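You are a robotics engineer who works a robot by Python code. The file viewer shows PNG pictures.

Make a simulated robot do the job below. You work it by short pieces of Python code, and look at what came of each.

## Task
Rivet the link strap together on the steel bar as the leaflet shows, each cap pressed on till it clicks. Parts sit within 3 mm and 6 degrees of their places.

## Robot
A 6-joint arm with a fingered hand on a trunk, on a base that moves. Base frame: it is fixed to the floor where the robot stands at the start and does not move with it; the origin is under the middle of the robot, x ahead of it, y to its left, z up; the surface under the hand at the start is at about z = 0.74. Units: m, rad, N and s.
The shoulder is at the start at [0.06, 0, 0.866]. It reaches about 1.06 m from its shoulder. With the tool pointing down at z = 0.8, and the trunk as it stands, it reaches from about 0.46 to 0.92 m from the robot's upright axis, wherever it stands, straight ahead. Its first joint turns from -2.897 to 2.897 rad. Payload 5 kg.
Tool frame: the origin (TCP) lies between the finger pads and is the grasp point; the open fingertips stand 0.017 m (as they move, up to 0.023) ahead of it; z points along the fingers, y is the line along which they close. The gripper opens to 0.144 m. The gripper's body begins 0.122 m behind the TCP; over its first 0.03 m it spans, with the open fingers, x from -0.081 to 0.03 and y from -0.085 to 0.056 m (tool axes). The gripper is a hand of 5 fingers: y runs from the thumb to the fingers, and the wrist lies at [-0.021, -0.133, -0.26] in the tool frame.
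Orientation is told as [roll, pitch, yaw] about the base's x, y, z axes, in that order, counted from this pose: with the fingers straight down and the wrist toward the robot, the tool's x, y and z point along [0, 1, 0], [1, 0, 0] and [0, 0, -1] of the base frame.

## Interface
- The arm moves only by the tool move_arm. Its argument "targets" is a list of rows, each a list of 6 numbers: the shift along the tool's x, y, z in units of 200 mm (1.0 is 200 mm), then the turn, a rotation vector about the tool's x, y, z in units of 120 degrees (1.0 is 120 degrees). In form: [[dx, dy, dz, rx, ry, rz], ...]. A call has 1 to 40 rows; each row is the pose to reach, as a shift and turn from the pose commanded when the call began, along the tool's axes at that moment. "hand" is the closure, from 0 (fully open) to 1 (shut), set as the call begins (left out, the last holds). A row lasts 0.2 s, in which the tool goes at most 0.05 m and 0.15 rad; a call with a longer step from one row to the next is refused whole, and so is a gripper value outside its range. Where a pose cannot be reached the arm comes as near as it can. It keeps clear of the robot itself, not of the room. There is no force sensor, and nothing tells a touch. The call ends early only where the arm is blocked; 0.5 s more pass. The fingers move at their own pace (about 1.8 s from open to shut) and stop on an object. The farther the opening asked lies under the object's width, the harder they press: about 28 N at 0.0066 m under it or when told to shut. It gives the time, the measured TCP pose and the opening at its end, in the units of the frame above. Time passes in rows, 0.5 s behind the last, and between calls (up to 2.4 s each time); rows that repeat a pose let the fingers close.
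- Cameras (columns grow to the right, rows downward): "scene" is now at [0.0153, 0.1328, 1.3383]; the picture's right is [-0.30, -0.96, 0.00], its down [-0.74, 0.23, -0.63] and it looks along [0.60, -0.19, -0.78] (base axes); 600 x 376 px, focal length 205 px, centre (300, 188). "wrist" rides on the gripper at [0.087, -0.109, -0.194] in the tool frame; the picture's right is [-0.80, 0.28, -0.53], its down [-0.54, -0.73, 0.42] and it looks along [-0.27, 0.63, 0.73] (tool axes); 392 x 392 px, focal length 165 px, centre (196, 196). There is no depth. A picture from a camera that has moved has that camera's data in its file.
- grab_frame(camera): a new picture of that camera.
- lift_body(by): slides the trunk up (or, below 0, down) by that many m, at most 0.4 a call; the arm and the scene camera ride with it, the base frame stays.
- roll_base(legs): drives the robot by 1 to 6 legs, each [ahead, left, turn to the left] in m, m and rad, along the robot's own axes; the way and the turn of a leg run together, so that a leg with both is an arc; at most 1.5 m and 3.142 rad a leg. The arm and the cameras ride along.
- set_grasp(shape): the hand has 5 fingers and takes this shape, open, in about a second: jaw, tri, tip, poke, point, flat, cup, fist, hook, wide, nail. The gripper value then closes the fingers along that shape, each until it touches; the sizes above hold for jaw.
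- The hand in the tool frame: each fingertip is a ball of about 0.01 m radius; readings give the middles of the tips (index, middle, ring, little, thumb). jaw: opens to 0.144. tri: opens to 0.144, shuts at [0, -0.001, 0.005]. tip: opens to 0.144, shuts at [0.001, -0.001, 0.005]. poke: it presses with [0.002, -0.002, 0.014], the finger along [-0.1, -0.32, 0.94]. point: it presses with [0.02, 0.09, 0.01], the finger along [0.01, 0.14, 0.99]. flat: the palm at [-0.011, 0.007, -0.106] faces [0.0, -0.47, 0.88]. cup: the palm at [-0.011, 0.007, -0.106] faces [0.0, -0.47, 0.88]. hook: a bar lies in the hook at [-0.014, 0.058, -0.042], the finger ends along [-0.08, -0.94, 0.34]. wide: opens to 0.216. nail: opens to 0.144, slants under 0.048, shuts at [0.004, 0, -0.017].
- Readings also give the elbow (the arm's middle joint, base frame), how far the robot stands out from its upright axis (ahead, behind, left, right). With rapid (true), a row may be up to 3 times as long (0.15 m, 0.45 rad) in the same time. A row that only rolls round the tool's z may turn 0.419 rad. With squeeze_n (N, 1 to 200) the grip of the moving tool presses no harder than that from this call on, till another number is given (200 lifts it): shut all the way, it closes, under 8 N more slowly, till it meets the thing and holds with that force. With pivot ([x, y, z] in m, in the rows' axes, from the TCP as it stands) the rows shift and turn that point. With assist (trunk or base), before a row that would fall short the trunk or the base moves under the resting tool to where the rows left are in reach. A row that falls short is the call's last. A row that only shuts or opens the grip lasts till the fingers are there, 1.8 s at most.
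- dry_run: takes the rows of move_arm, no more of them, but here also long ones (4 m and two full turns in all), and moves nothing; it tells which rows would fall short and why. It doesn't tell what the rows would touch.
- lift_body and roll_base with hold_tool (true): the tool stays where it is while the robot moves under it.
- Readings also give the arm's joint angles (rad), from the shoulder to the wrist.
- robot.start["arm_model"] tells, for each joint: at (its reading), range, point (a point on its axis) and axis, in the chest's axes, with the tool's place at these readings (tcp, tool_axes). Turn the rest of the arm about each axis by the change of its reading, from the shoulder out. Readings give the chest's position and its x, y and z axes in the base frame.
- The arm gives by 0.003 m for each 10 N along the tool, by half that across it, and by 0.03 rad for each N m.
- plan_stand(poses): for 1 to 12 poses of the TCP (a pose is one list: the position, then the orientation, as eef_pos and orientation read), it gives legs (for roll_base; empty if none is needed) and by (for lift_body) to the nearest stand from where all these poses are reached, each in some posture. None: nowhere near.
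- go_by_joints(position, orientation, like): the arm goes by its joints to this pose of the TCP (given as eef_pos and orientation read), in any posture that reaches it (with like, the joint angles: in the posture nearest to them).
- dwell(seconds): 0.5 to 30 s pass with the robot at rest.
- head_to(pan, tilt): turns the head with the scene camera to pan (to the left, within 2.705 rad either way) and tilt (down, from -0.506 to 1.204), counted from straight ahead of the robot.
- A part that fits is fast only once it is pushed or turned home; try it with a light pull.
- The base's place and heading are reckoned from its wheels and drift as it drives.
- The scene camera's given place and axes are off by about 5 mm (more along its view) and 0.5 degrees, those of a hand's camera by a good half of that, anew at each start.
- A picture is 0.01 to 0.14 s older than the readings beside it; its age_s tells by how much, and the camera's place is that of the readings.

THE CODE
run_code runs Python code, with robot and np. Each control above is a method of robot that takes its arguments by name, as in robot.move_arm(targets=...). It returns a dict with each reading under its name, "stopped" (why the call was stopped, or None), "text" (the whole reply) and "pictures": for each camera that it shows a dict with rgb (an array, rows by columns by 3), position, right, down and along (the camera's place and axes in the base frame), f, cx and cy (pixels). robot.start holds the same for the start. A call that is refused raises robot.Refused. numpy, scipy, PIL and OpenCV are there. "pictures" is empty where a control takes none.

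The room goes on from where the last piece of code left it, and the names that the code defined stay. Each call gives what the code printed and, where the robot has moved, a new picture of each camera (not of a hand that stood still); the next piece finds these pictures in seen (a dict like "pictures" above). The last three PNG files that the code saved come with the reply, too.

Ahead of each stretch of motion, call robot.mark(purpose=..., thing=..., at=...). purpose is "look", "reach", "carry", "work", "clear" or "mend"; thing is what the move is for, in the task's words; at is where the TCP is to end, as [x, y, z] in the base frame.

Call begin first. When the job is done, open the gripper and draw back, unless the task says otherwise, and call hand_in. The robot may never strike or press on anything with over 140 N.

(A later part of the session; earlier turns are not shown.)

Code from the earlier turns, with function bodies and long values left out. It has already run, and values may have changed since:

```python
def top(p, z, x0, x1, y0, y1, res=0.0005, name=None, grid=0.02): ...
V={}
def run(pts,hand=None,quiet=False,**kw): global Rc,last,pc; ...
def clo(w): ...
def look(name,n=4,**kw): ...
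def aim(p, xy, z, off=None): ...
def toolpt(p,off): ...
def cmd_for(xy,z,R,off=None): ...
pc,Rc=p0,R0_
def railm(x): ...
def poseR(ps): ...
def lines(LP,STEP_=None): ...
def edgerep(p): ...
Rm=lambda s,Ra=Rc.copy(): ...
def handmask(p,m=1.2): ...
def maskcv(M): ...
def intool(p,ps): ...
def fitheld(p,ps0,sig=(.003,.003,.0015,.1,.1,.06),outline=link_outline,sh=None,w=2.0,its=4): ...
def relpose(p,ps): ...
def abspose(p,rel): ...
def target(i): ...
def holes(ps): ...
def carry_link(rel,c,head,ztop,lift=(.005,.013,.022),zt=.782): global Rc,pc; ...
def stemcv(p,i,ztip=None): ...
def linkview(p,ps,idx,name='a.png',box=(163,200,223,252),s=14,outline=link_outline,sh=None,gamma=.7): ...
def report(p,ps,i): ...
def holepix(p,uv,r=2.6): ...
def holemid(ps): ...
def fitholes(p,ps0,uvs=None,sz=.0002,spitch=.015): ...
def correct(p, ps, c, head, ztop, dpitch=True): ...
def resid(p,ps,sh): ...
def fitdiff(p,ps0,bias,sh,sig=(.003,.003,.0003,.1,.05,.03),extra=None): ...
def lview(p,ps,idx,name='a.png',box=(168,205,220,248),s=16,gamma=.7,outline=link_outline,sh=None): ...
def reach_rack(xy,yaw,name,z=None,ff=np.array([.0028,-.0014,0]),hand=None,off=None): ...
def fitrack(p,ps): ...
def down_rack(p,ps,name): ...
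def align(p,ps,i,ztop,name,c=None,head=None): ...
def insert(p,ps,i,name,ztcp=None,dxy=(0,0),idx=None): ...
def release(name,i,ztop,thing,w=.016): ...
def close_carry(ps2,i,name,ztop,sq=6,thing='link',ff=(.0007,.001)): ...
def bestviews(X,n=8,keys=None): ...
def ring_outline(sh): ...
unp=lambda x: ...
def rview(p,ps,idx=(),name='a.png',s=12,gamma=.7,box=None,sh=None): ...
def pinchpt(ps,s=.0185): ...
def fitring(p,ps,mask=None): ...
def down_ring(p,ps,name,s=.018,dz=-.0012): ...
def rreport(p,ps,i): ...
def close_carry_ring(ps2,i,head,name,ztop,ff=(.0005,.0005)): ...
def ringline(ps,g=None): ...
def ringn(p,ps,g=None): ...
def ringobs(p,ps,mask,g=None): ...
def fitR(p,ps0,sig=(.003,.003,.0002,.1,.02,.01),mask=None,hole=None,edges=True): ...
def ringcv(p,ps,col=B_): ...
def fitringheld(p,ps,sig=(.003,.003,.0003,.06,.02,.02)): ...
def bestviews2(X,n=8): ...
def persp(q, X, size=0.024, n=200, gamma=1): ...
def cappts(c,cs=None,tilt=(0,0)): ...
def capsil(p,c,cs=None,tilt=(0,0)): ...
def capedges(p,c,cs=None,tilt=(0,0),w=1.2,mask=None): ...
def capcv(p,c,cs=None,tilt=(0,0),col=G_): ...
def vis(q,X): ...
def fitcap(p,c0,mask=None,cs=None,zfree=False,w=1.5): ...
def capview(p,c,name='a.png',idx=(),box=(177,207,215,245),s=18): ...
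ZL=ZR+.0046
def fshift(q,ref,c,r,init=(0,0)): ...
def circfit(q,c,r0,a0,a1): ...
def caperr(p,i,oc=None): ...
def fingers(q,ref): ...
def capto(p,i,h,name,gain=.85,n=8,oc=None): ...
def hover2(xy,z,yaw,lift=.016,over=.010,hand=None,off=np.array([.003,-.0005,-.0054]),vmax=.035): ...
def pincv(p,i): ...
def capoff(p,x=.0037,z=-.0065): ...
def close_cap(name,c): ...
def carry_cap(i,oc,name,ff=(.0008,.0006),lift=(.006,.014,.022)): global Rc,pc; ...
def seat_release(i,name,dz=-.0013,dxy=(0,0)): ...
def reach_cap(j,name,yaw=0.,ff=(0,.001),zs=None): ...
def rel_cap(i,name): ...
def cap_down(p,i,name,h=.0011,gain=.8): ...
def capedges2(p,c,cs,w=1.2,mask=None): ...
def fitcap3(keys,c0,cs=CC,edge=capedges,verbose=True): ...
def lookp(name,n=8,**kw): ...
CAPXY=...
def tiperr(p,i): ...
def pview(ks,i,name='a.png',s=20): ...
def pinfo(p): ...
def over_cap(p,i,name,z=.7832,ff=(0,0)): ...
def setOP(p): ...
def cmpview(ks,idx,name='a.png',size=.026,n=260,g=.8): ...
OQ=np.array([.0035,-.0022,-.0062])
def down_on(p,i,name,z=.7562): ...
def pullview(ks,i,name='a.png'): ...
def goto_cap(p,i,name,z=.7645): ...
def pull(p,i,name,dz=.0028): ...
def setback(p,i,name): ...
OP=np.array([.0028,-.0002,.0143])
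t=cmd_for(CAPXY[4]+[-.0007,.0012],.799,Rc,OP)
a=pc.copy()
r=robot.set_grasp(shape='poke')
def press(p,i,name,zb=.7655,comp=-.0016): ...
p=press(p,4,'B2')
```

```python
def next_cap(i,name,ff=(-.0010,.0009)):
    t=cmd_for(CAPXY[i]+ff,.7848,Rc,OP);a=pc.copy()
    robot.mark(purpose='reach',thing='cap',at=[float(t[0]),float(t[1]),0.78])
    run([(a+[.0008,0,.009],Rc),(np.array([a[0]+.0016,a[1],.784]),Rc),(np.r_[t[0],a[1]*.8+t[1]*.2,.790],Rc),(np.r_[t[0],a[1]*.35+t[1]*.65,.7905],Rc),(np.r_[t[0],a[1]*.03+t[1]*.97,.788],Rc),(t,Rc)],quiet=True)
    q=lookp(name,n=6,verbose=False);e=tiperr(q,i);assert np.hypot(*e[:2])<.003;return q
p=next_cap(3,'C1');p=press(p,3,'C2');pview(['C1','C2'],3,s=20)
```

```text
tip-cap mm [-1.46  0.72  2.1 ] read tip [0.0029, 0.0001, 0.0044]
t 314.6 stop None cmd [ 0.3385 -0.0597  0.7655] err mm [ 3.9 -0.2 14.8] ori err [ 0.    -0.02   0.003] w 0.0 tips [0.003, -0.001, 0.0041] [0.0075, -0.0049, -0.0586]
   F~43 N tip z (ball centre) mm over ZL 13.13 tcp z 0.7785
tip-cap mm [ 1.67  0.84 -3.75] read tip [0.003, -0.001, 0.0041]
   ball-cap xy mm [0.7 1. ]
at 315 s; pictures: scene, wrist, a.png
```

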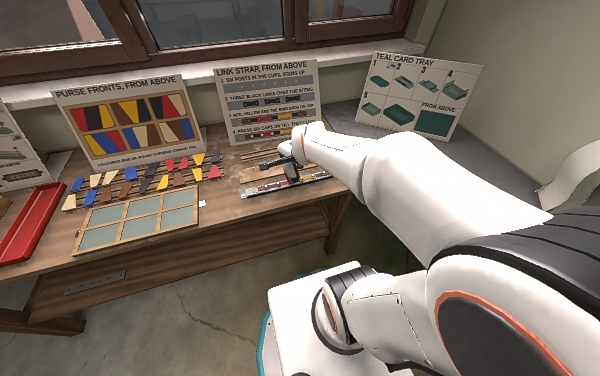

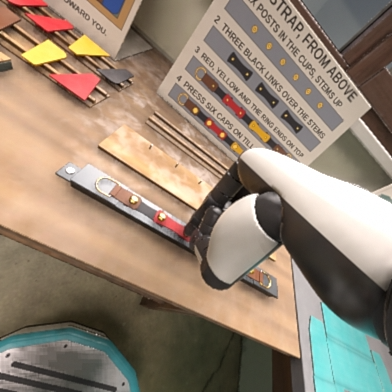

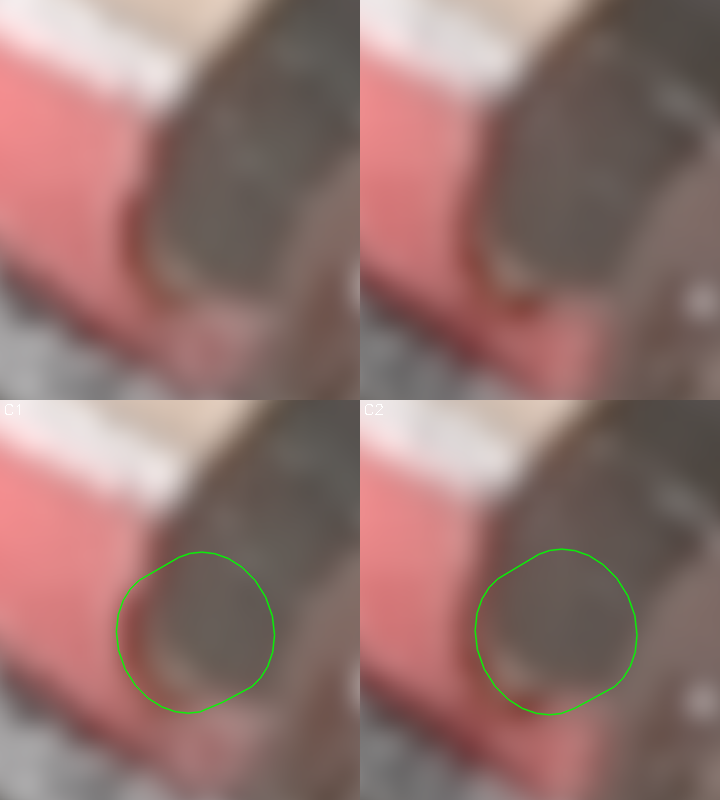

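```python
p=next_cap(2,'D1',ff=(-.0006,.0004));p=press(p,2,'D2');pview(['D1','D2'],2,'a.png',s=20)
assert np.hypot(*(toolpt(p,p['r']['fingertips'][0])[:2]-CAPXY[2]))<.005
p=next_cap(1,'E1',ff=(-.0004,.0004));p=press(p,1,'E2');pview(['E1','E2'],1,'b.png',s=20)
```

```text
tip-cap mm [-1.22  0.43  1.7 ] read tip [0.0029, 0.0001, 0.0035]
t 317.8 stop None cmd [ 0.3389 -0.0142  0.7655] err mm [ 4.9 -0.3 15.8] ori err [ 0.0021 -0.019   0.006 ] w 0.0 tips [0.0042, -0.0018, 0.0044] [0.0082, -0.0046, -0.0586]
   F~46 N tip z (ball centre) mm over ZL 13.48 tcp z 0.7792
tip-cap mm [ 2.73  0.48 -3.09] read tip [0.0042, -0.0018, 0.0044]
   ball-cap xy mm [0.9 1.9]
tip-cap mm [-0.29  0.53  3.6 ] read tip [0.0035, 0.0001, 0.0042]
t 320.9 stop None cmd [0.3389 0.0306 0.7655] err mm [ 2.7 -0.6 14.7] ori err [ 0.004 -0.016  0.006] w 0.0 tips [0.0046, -0.002, 0.0028] [0.0082, -0.0046, -0.0586]
   F~48 N tip z (ball centre) mm over ZL 15.72 tcp z 0.7798
tip-cap mm [ 1.62  0.31 -2.46] read tip [0.0046, -0.002, 0.0028]
   ball-cap xy mm [-0.4  2.1]
at 321 s; pictures: scene, wrist, a.png, b.png
```

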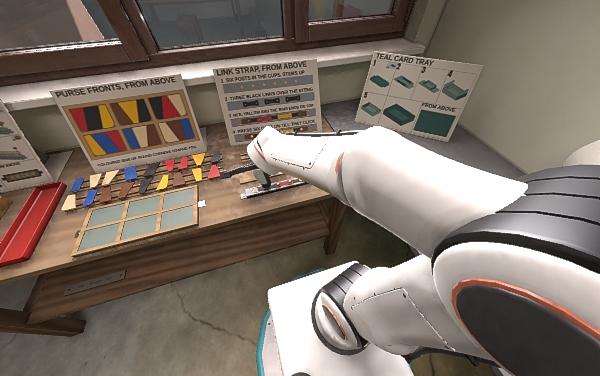

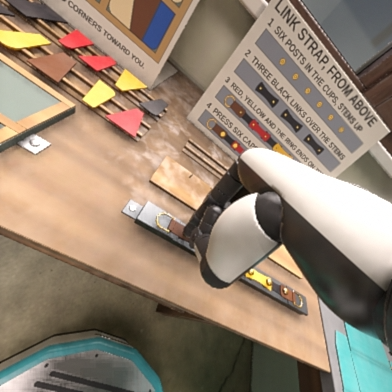

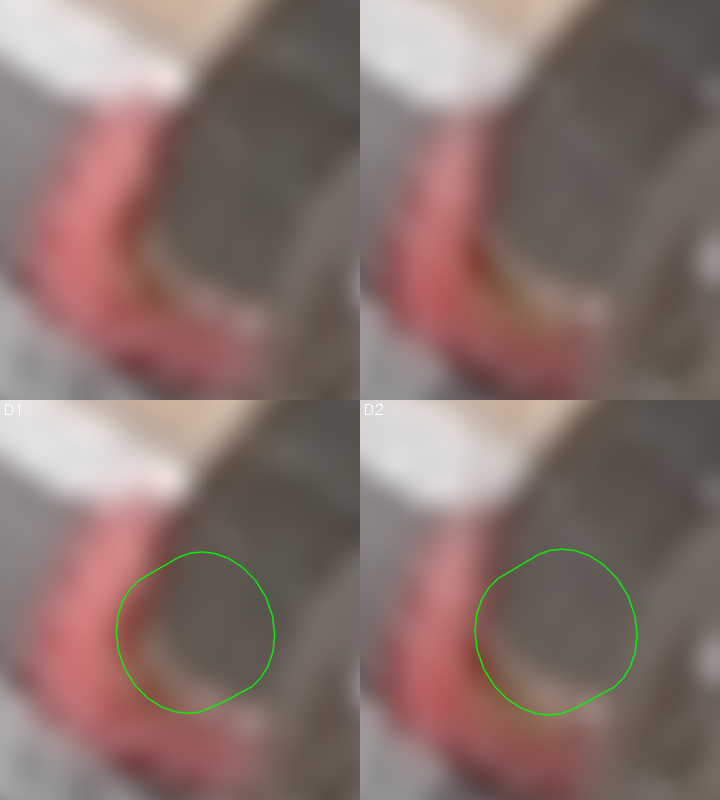

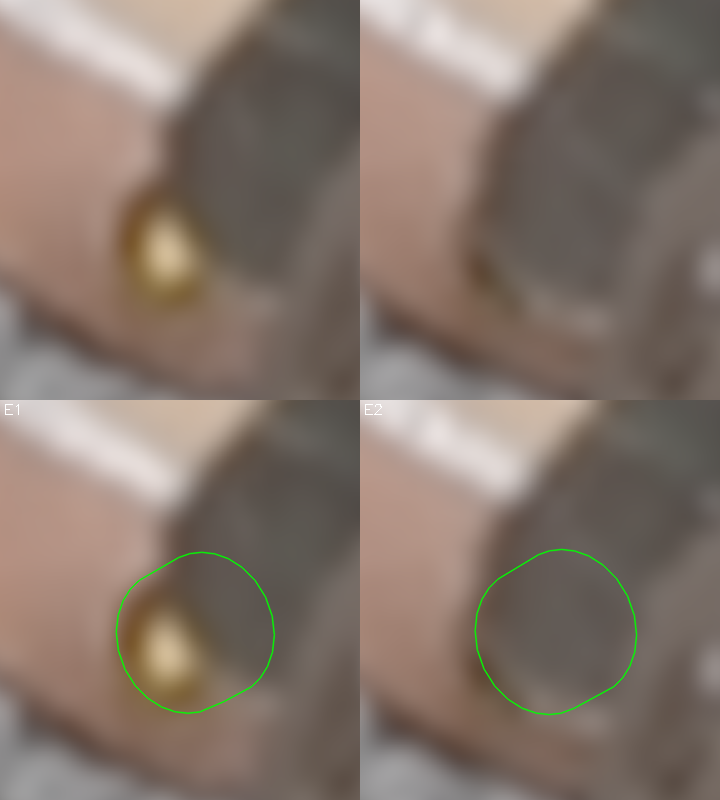

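```python
import inspect
a=pc.copy()
t=cmd_for(CAPXY[1]+np.array([-.0003,.0008]),.7665,Rc,np.array([.0036,-.0024,-.0062]))
print(t)
robot.mark(purpose='clear',thing='cap',at=[float(t[0]),float(t[1]),0.801])
run([(a+[.0008,0,.009],Rc),(np.array([a[0]+.0016,a[1],.784]),Rc),(np.r_[(a[:2]+[.0016,0])*.4+t[:2]*.6,.795],Rc),(np.r_[t[:2],.801],Rc)])
r=robot.set_grasp(shape='nail');last=r
print(r['fingertips'],r['width'])
robot.mark(purpose='reach',thing='cap',at=[float(t[0]),float(t[1]),0.756])
run([(np.r_[t[:2],z],Rc) for z in (.8005,.800,.7995,.799,.798,.797,.794,.788,.779,.771,.7665)],hand=clo(.016),squeeze_n=5)
p=look('F1',n=6)
print('cap in tool',p['tR'].T@(np.r_[CAPXY[1],ZL]-p['tp']), OQ)
print(aim(p,CAPXY[1],.7562,OQ)-pc)
pullview(['F1'],1)
```

```text
[0.3432 0.0306 0.7665]
t 322.0 stop None cmd [0.3432 0.0306 0.801 ] err mm [-0.4 -0.4  1.7] ori err [0.    0.    0.002] w 0.0 tips [0.0026, 0.001, 0.0058] [0.0082, -0.0046, -0.0586]
[[-0.0004, 0.0791, 0.0045], [-0.0129, -0.0052, -0.0668], [-0.036, -0.0102, -0.0773], [-0.0516, -0.0124, -0.0875], [-0.0004, -0.0785, 0.0042]] 0.136
t 327.8 stop None cmd [0.3432 0.0306 0.7665] err mm [-0.7 -0.7  0.5] ori err [0.    0.    0.002] w 0.0165 tips [0.0039, 0.0193, -0.0147] [0.0036, -0.0188, -0.0178]
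F1 n 405 px 0.07 d [-0.5  0.6  0.2  0.5 -0.8  0.5] sd [0.08 0.06 0.12] tp [0.3433 0.0307 0.7662] ori [-0.0003  0.0006  0.004 ] tp-cmd [ 0.1  0.1 -0.3] [-0.3  0.6  4. ] 0:0.1 1:-0.2 2:0.1 4:0.1 5:0.0 6:-0.0 7:0.1 8:-0.0 9:-0.0 10:-0.2 11:0.0 12:0.1 14:0.2
cap in tool [ 0.0027 -0.0022  0.005 ] [ 0.0035 -0.0022 -0.0062]
[ 0.     -0.0008 -0.01  ]
at 328 s; pictures: scene, wrist, a.png
```

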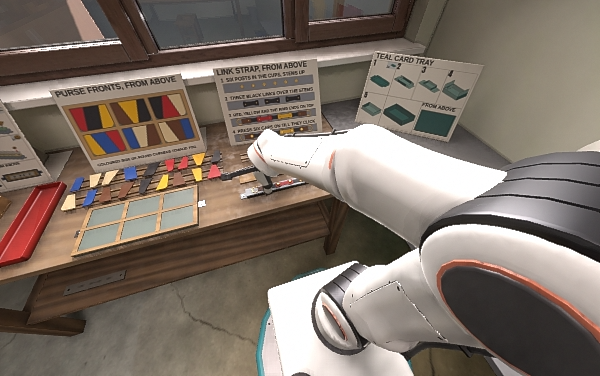

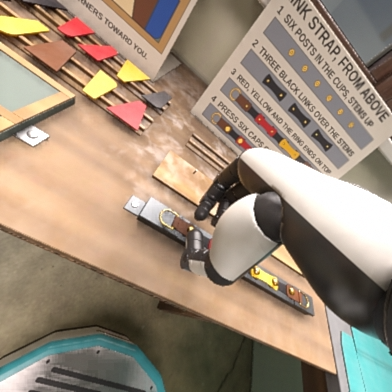

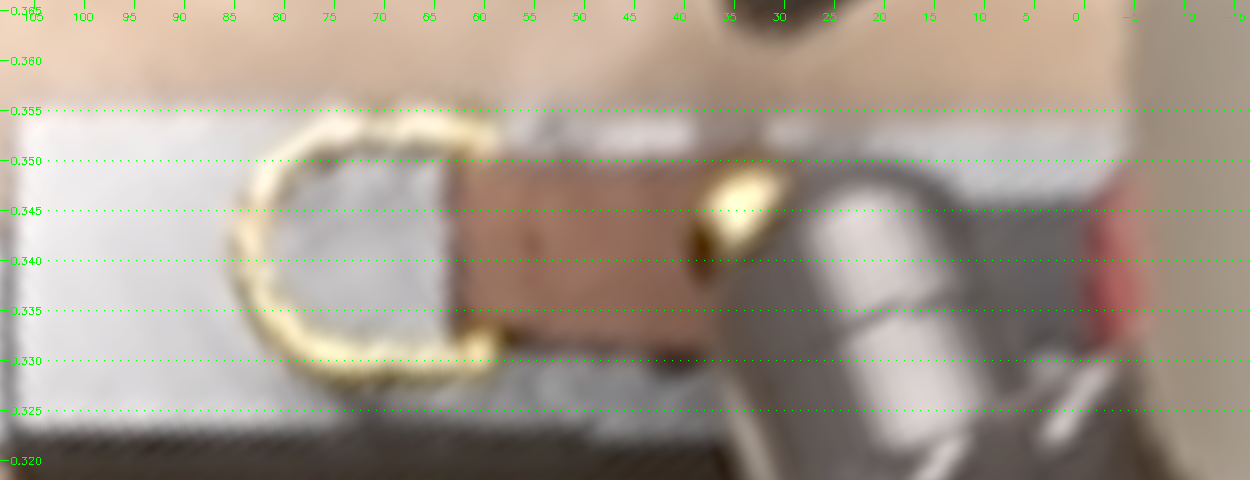

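```python
p=down_on(p,1,'F2');fingers(p,V['p4']);pullview(['F1','F2'],1)
```

```text
t 328.8 stop None cmd [0.3432 0.0298 0.7565] err mm [-0.4 -0.5  0. ] ori err [0.    0.    0.002] w 0.0165 tips [0.0039, 0.0193, -0.0147] [0.0036, -0.0188, -0.0178]
F2 n 408 px 0.07 d [ 0.3 -0.2  0.1  0.  -0.1  0.9] sd [0.08 0.05 0.12] tp [0.3431 0.0301 0.7568] ori [0.0001 0.0006 0.0039] tp-cmd [-0.1  0.4  0.3] [0.1 0.6 3.9] 0:0.1 1:-0.2 2:0.1 4:0.1 5:0.0 6:-0.1 7:0.2 8:-0.0 9:-0.1 10:-0.2 11:0.0 12:0.1 14:0.2
cap in tool [ 0.0033 -0.002  -0.0045]
index mm [-0.79  6.47] thumb mm [-0.41 -4.14]
at 329 s; pictures: scene, wrist, a.png
```

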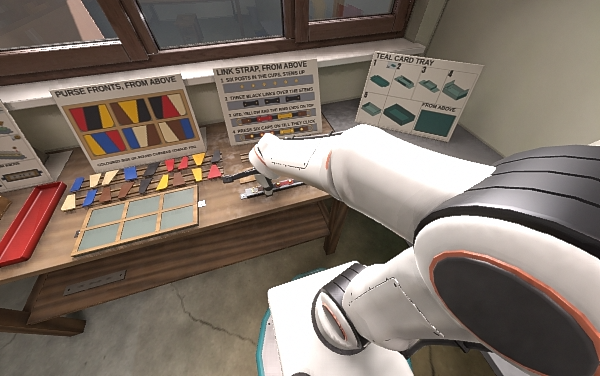

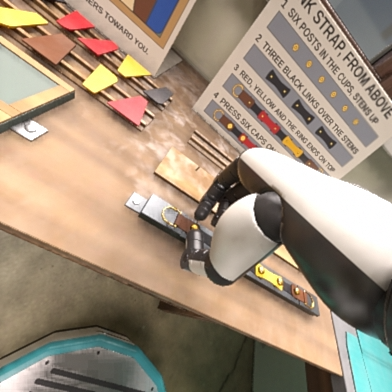

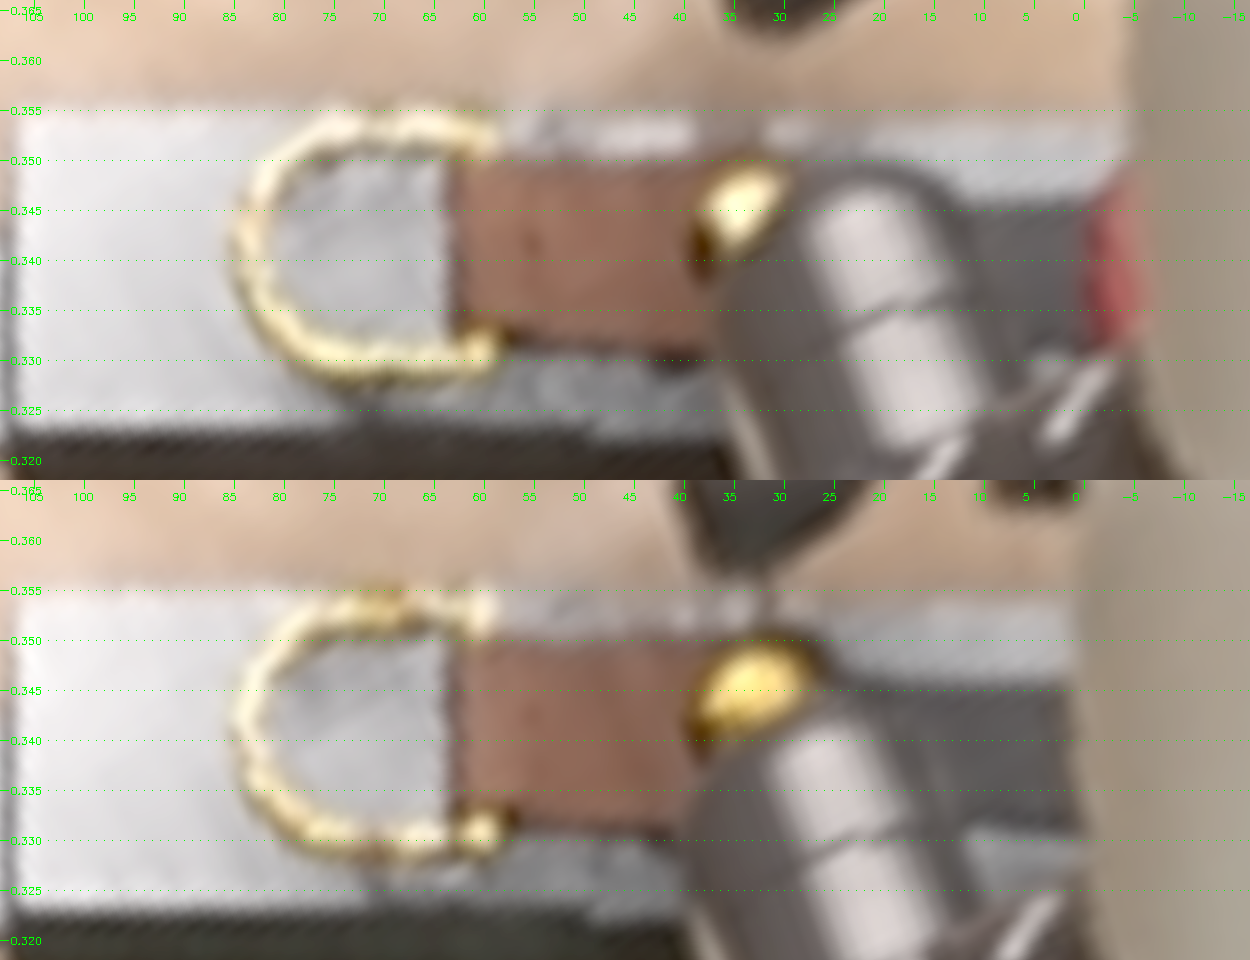

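```python
p=pull(p,1,'F')
```

```text
index mm [ 0.55 -0.84] thumb mm [-0.18  0.39]
[0.3435 0.0296 0.7556] 0.0034
index mm [-0.11  0.  ] thumb mm [-0.06  0.03]
[0.3437 0.0295 0.7592]
at 331 s; pictures: scene, wrist, a.png
```

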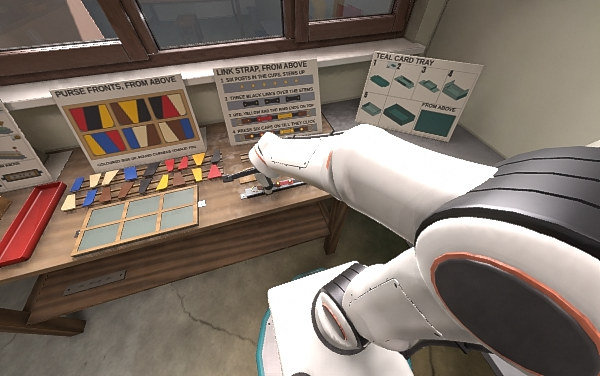

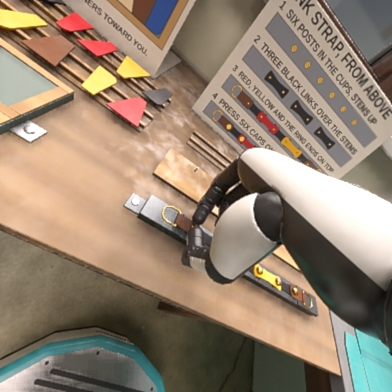

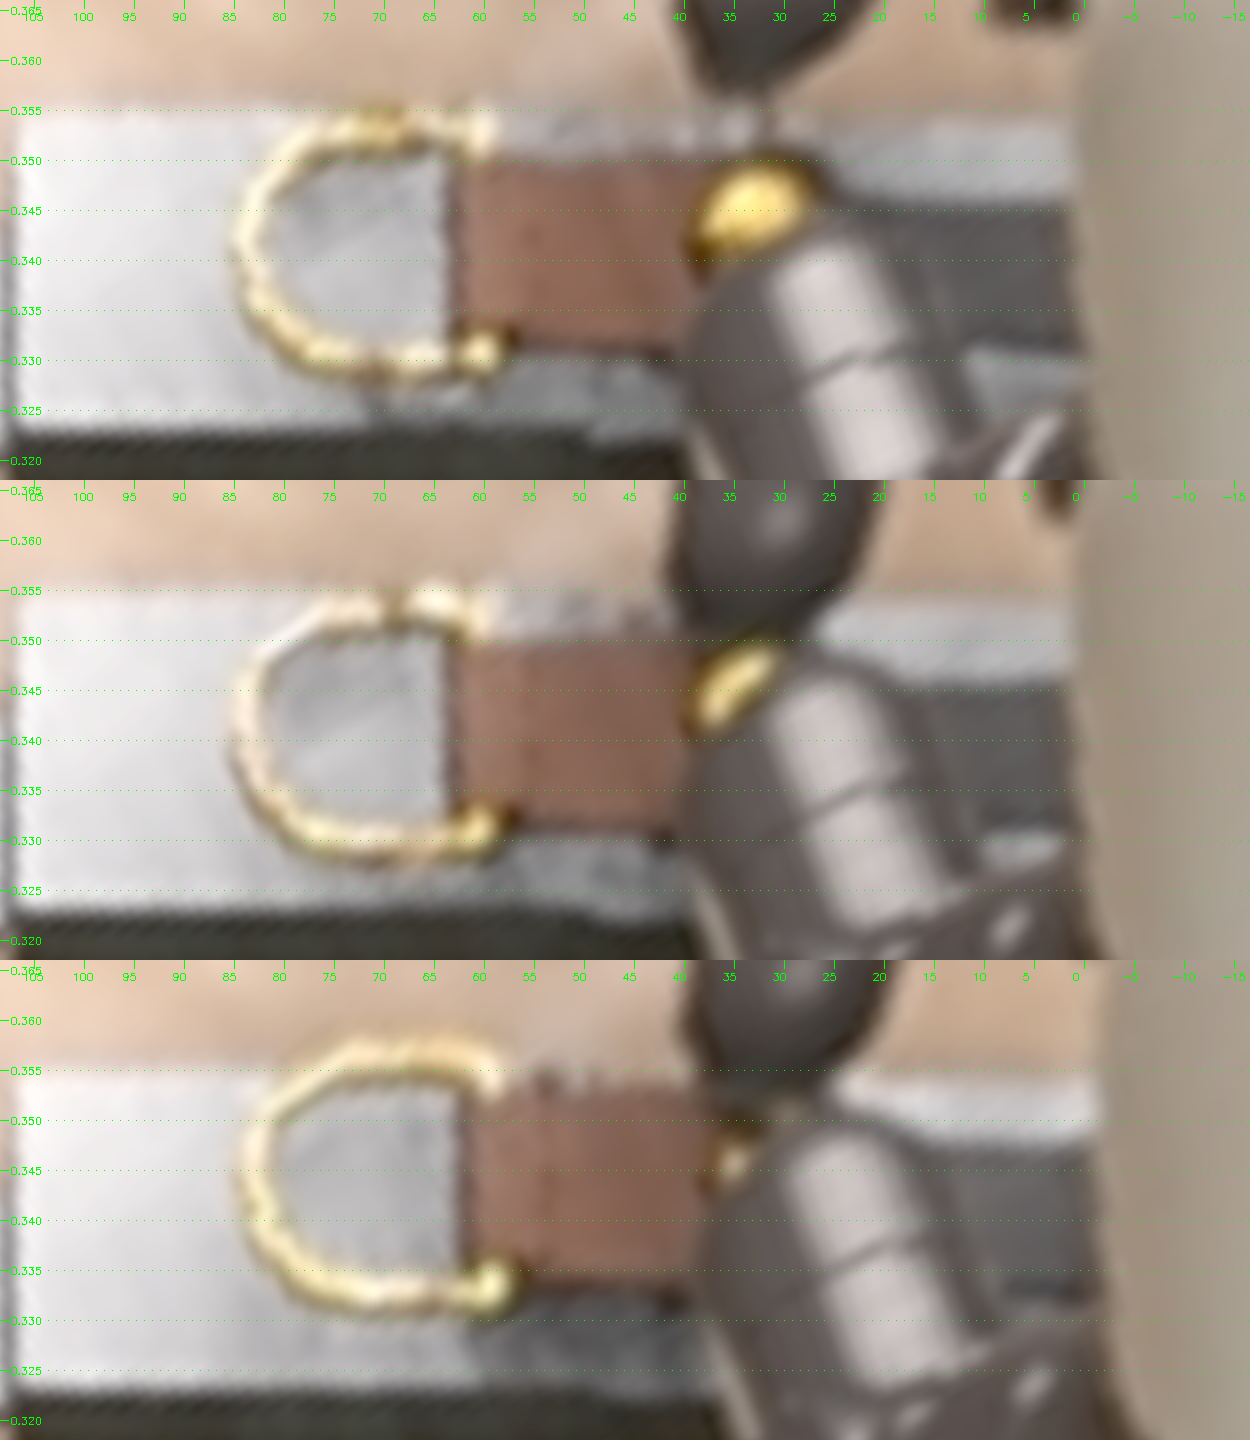

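```python
p=setback(p,1,'F')
```

```text
[0.343  0.0293 0.7555]
at 334 s; pictures: scene, wrist, b.png
```

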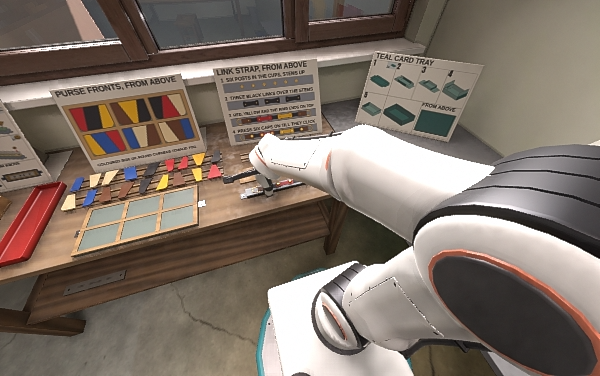

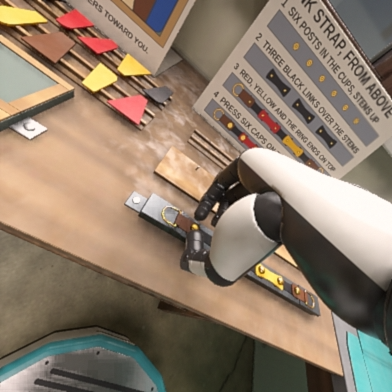

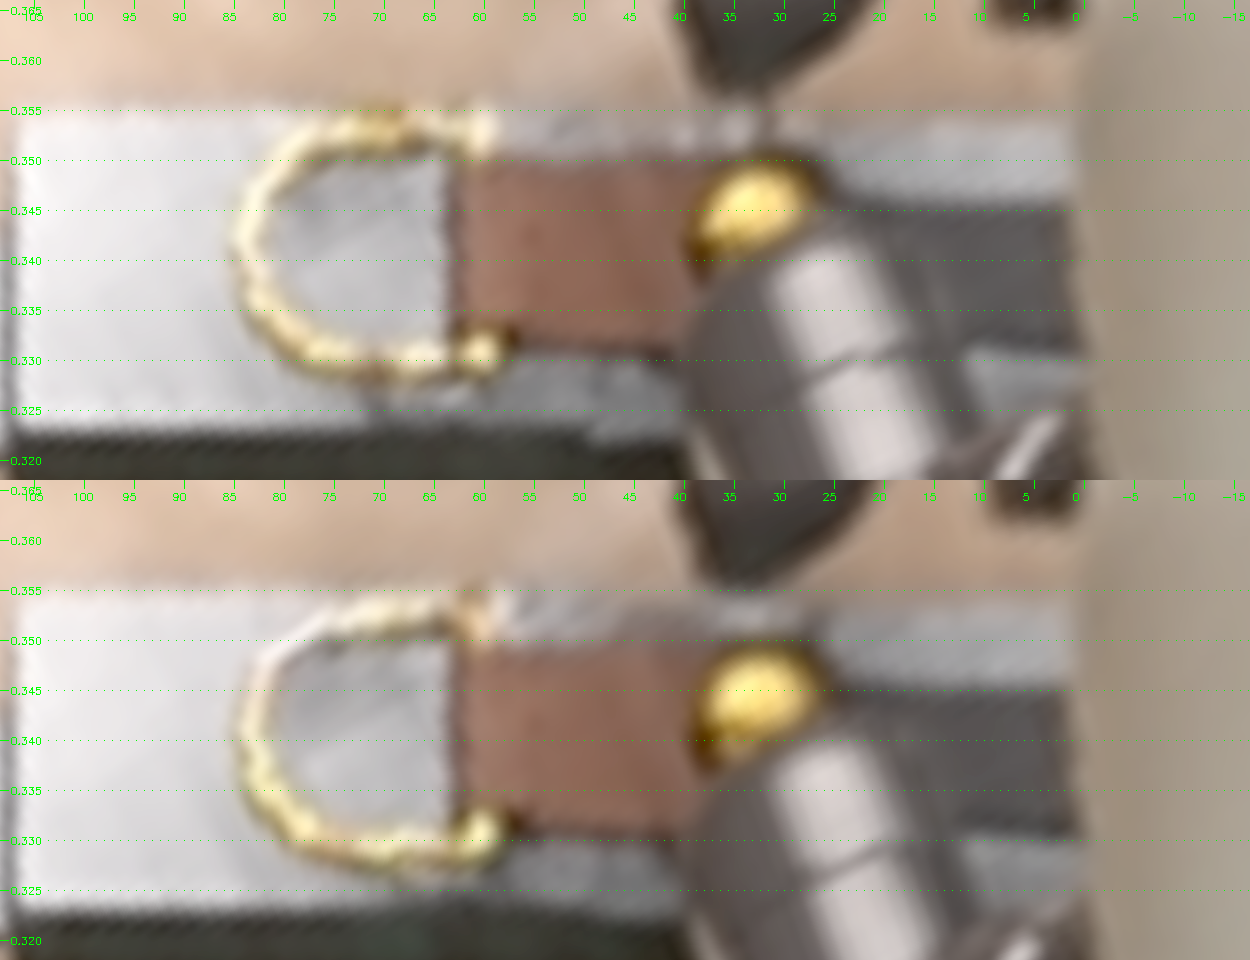

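```python
CAPXY[2]=np.array([.3404,-.0120])
p=goto_cap(p,2,'G');pullview(['G1','G2'],2)
```

```text
t 336.5 stop None cmd [ 0.3424 -0.0158  0.7567] err mm [-0.  -1.3  0.1] ori err [0.001 0.    0.005] w 0.0164 tips [0.0036, 0.0195, -0.0145] [0.0031, -0.0201, -0.0185]
G2 n 439 px 0.07 d [-0.4  0.8 -0.4 -0.6  0.2 -2. ] sd [0.07 0.05 0.1 ] tp [ 0.3419 -0.0166  0.7565] ori [0.0001 0.0007 0.0033] tp-cmd [-0.6 -0.8 -0.2] [0.1 0.7 3.3] 0:0.1 1:-0.2 2:0.0 4:0.2 5:0.1 6:0.0 7:0.0 8:-0.0 9:-0.2 10:-0.2 11:0.0 12:0.1 14:0.2
cap in tool [ 0.0046 -0.0015 -0.0047]
at 336 s; pictures: scene, wrist, a.png
```

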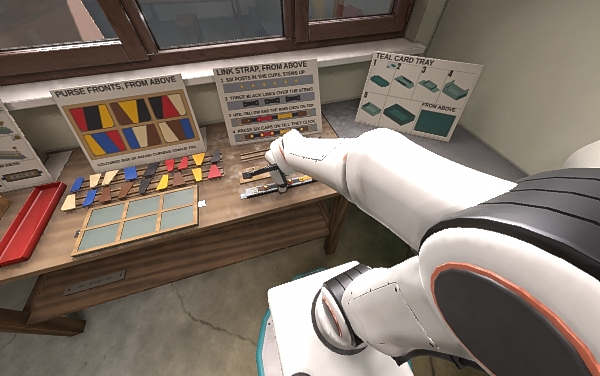

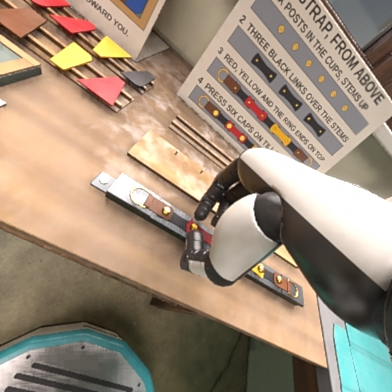

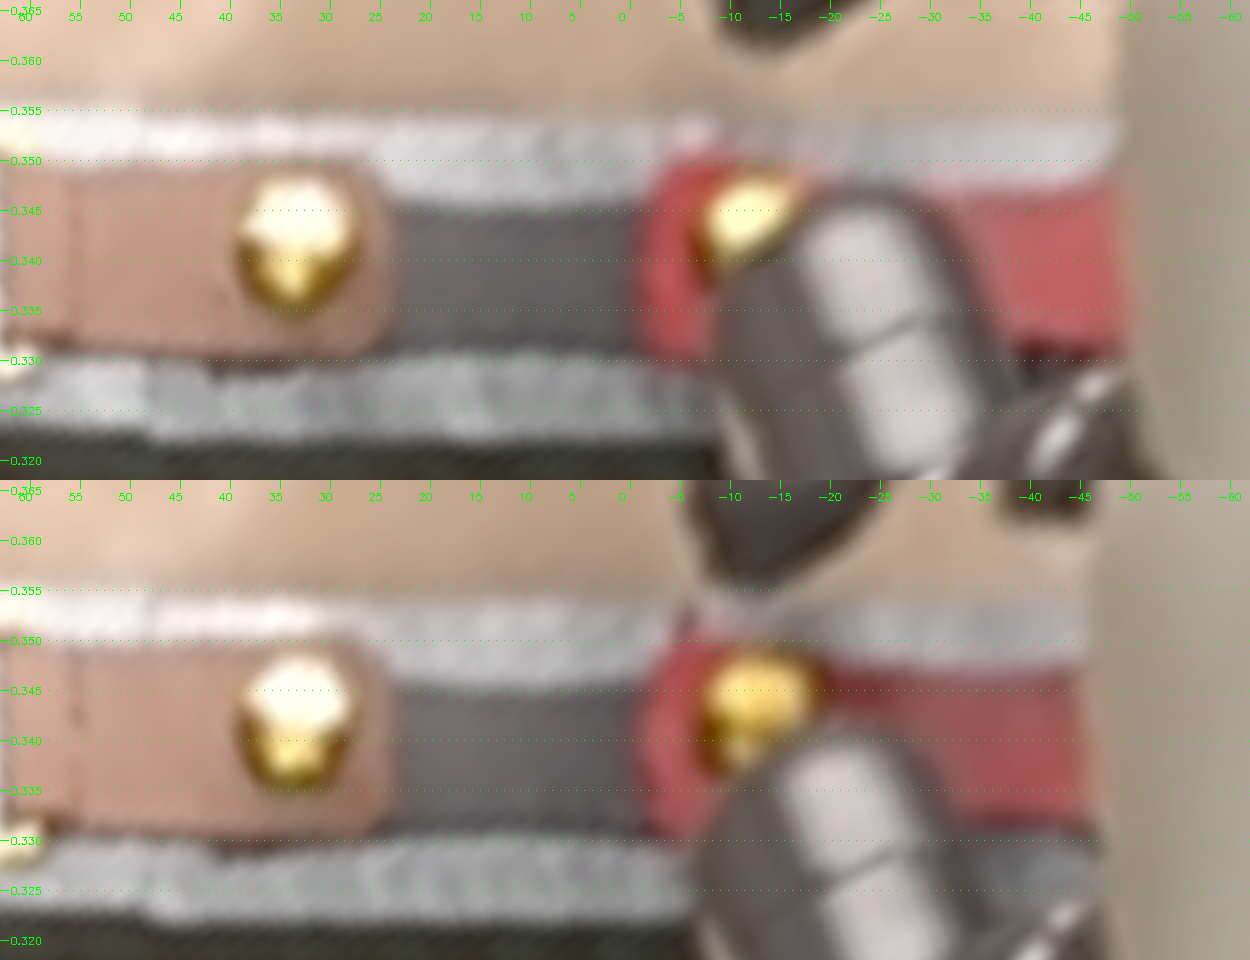

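```python
p=pull(p,2,'G')
```

```text
index mm [ 0.07 -1.4 ] thumb mm [-0.53  0.82]
[ 0.3423 -0.016   0.7563] 0.0028
index mm [0.14 0.23] thumb mm [0.36 1.38]
[ 0.3428 -0.0156  0.7585]
at 341 s; pictures: scene, wrist, a.png
```

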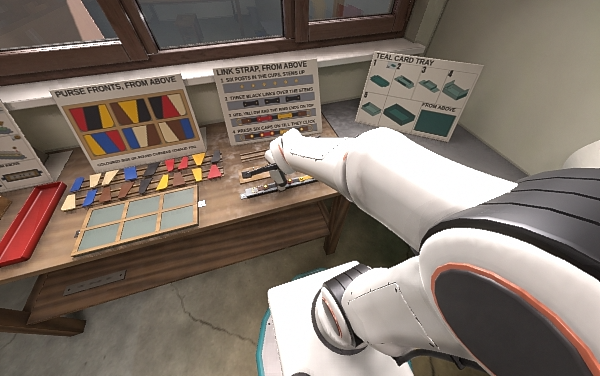

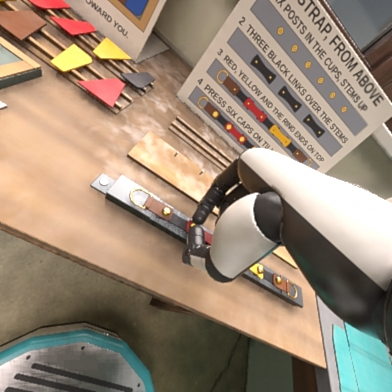

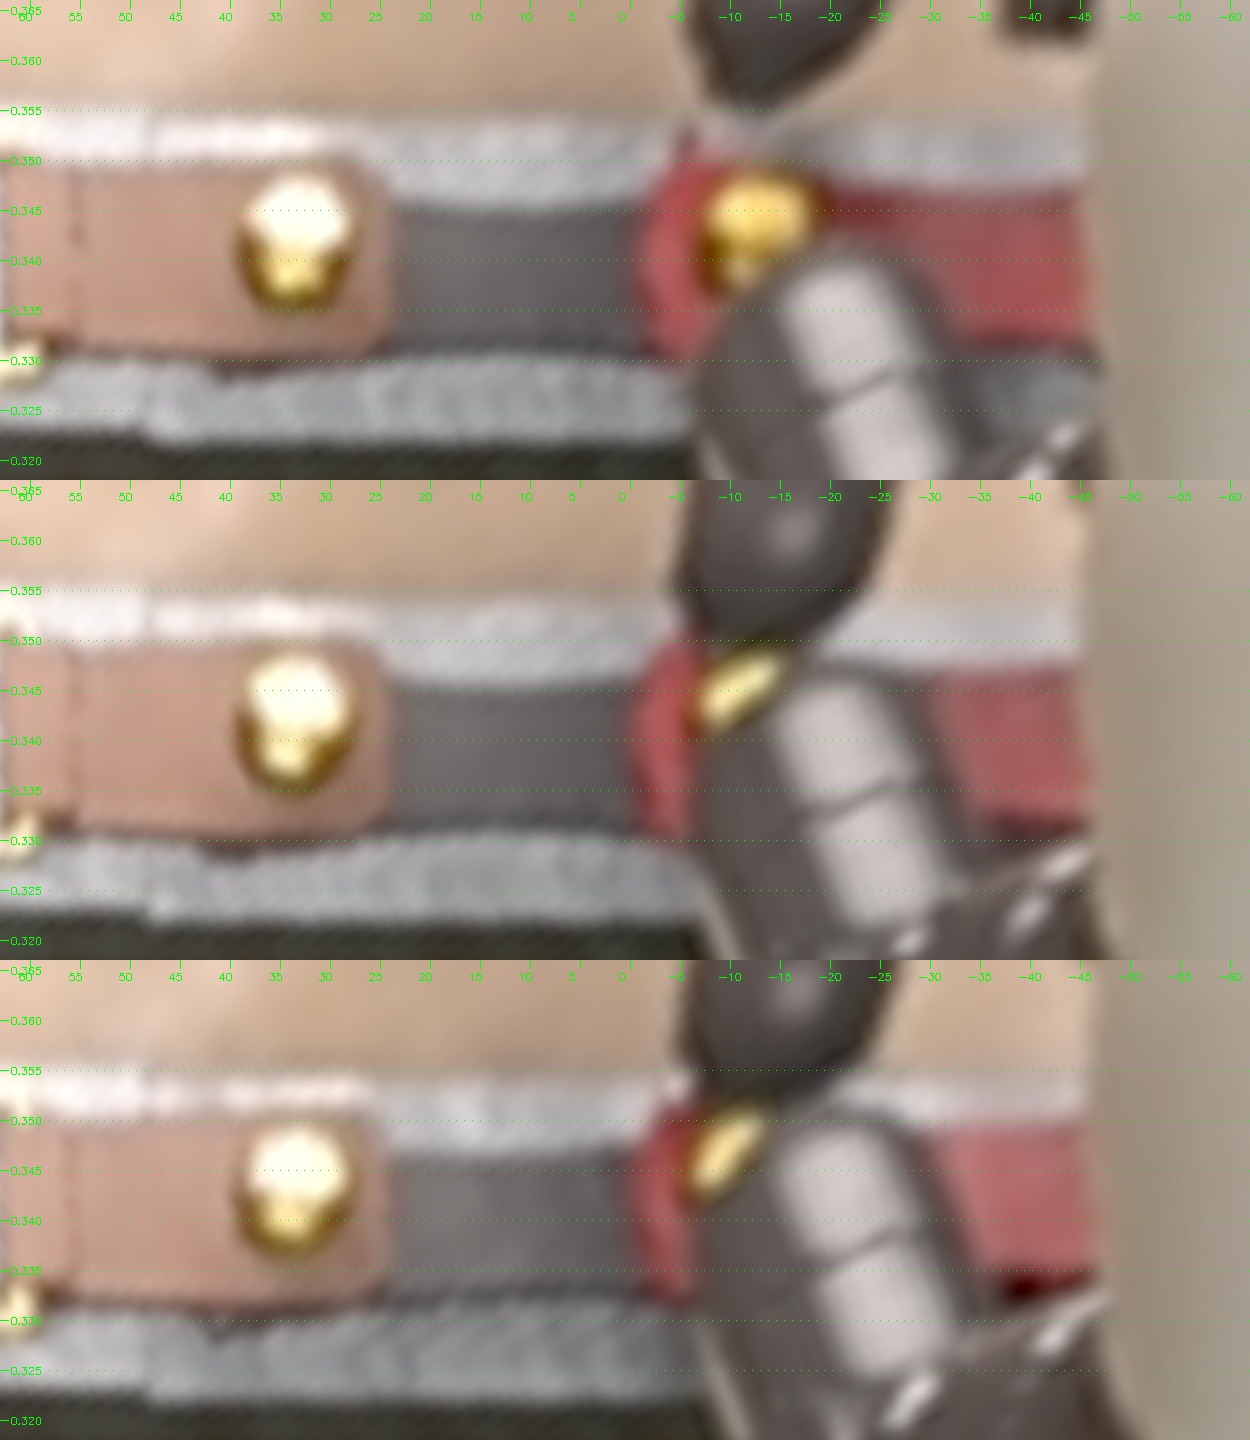

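```python
p=setback(p,2,'G')
```

```text
[ 0.3418 -0.0159  0.7562]
at 343 s; pictures: scene, wrist, b.png
```

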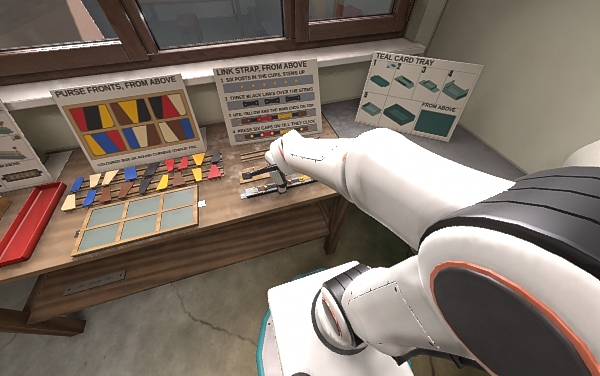

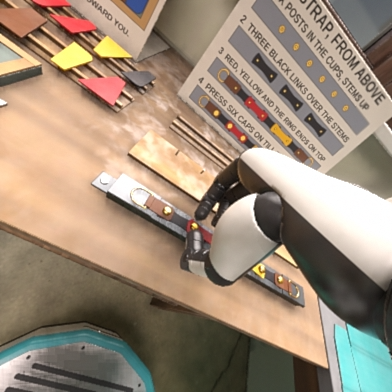

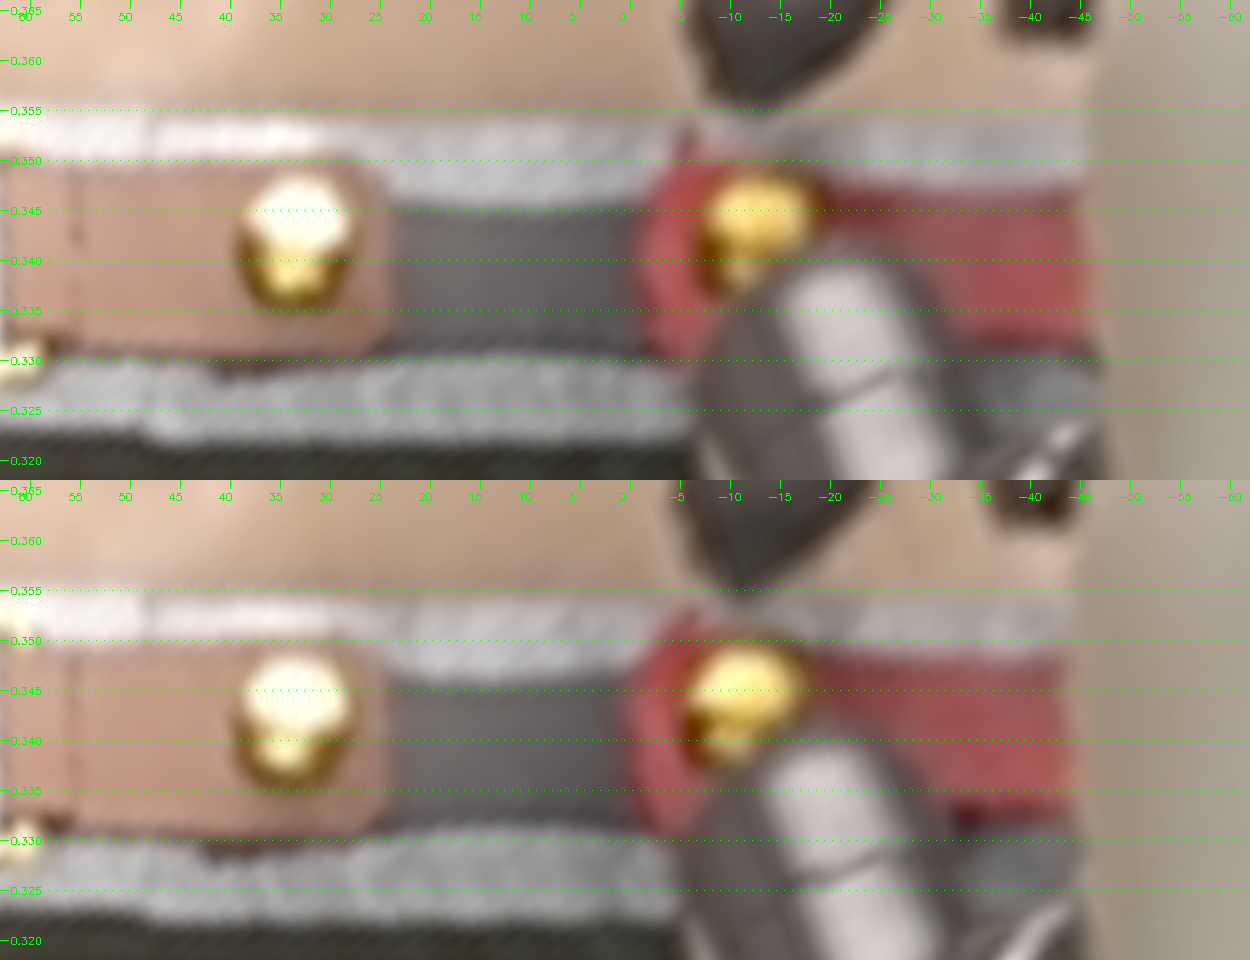

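```python
t=aim(p,CAPXY[3],.7645,OQ);a=pc.copy();robot.mark(purpose='reach',thing='cap',at=[float(t[0]),float(t[1]),.756])
run([(a+[0,0,.007],Rc),(np.r_[a[:2]*.9+t[:2]*.1,.769],Rc),(np.r_[a[:2]*.45+t[:2]*.55,.771],Rc),(np.r_[a[:2]*.05+t[:2]*.95,.768],Rc),(t,Rc)],quiet=True)
p=look('H1',n=8,verbose=False)
pullview(['C1','H1'],3)
top(p,ZL,.318,.366,-.09,.095,.00015,'b.png',.005);print(p['tp'])
```

```text
[ 0.3435 -0.0611  0.7648]
at 344 s; pictures: scene, wrist, a.png, b.png
```

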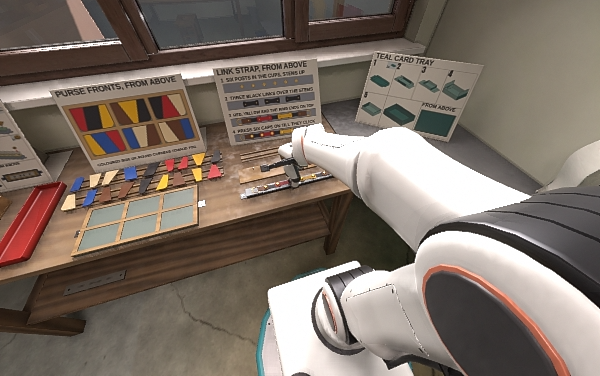

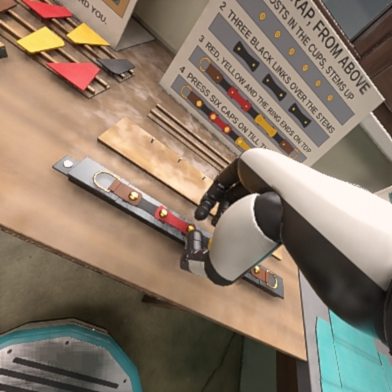

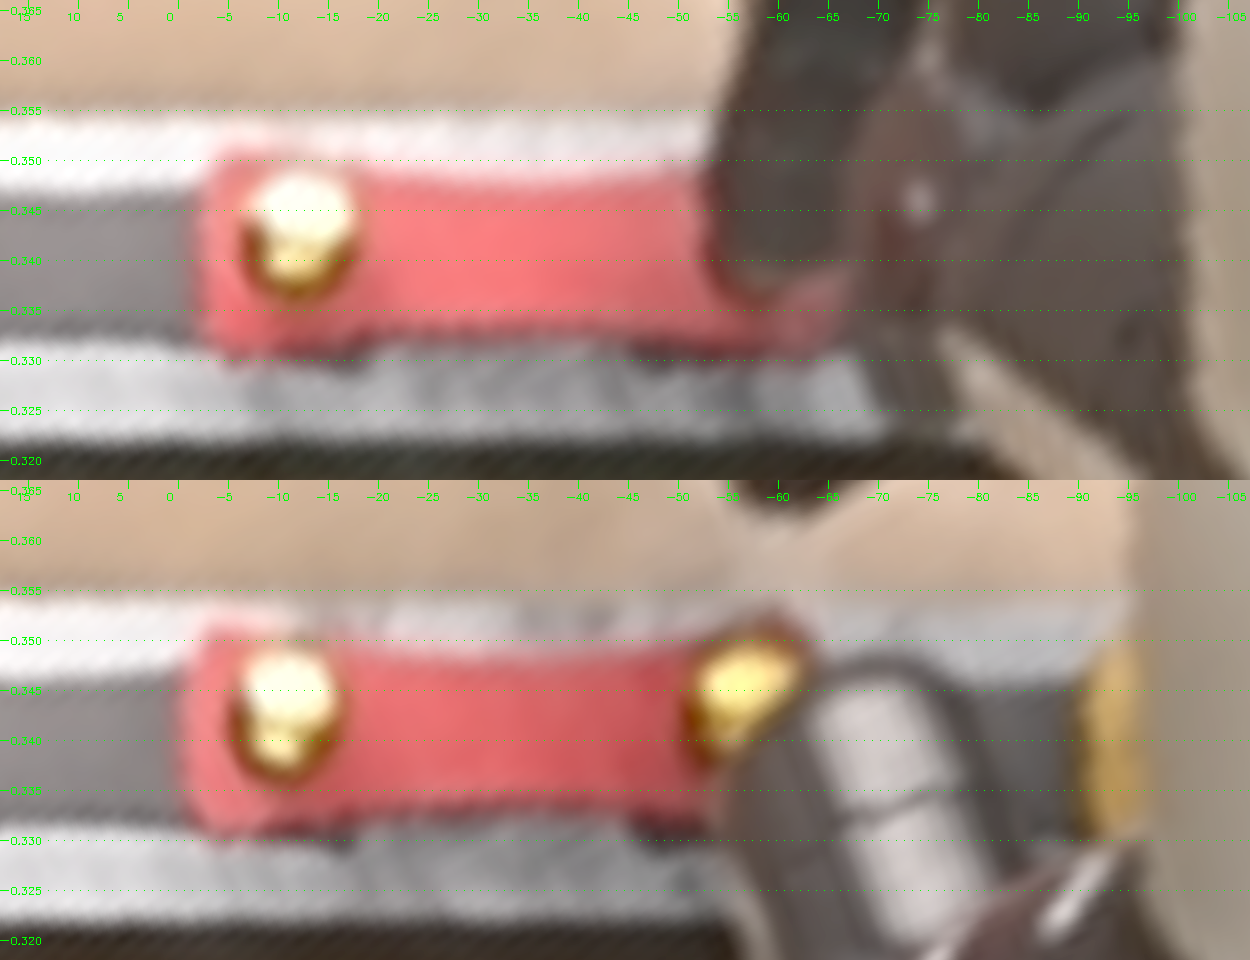

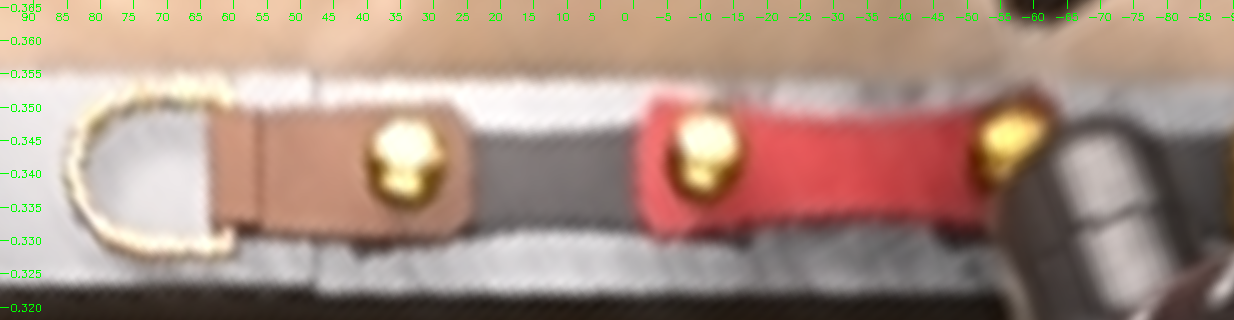

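```python
CAPXY[2]=np.array([.3410,-.0108]);CAPXY[3]=np.array([.3411,-.0563])
p=down_on(p,3,'H2');pullview(['H1','H2'],3)
```

```text
t 345.5 stop None cmd [ 0.3429 -0.0593  0.7565] err mm [-0.2 -0.9  0.9] ori err [0.001 0.    0.003] w 0.0176 tips [0.0042, 0.0197, -0.0152] [0.003, -0.0202, -0.0183]
H2 n 441 px 0.06 d [-0.2  1.6  1.1  1.2 -0.   0.4] sd [0.05 0.06 0.09] tp [ 0.3435 -0.0595  0.7568] ori [-0.0002 -0.0001  0.0032] tp-cmd [ 0.6 -0.2  0.3] [-0.2 -0.1  3.2] 0:0.1 1:-0.1 2:0.1 4:0.4 5:-0.1 6:-0.0 7:0.0 8:-0.1 9:-0.1 10:-0.1 11:-0.0 12:0.1 14:0.2
cap in tool [ 0.0032 -0.0024 -0.0045]
at 346 s; pictures: scene, wrist, a.png
```

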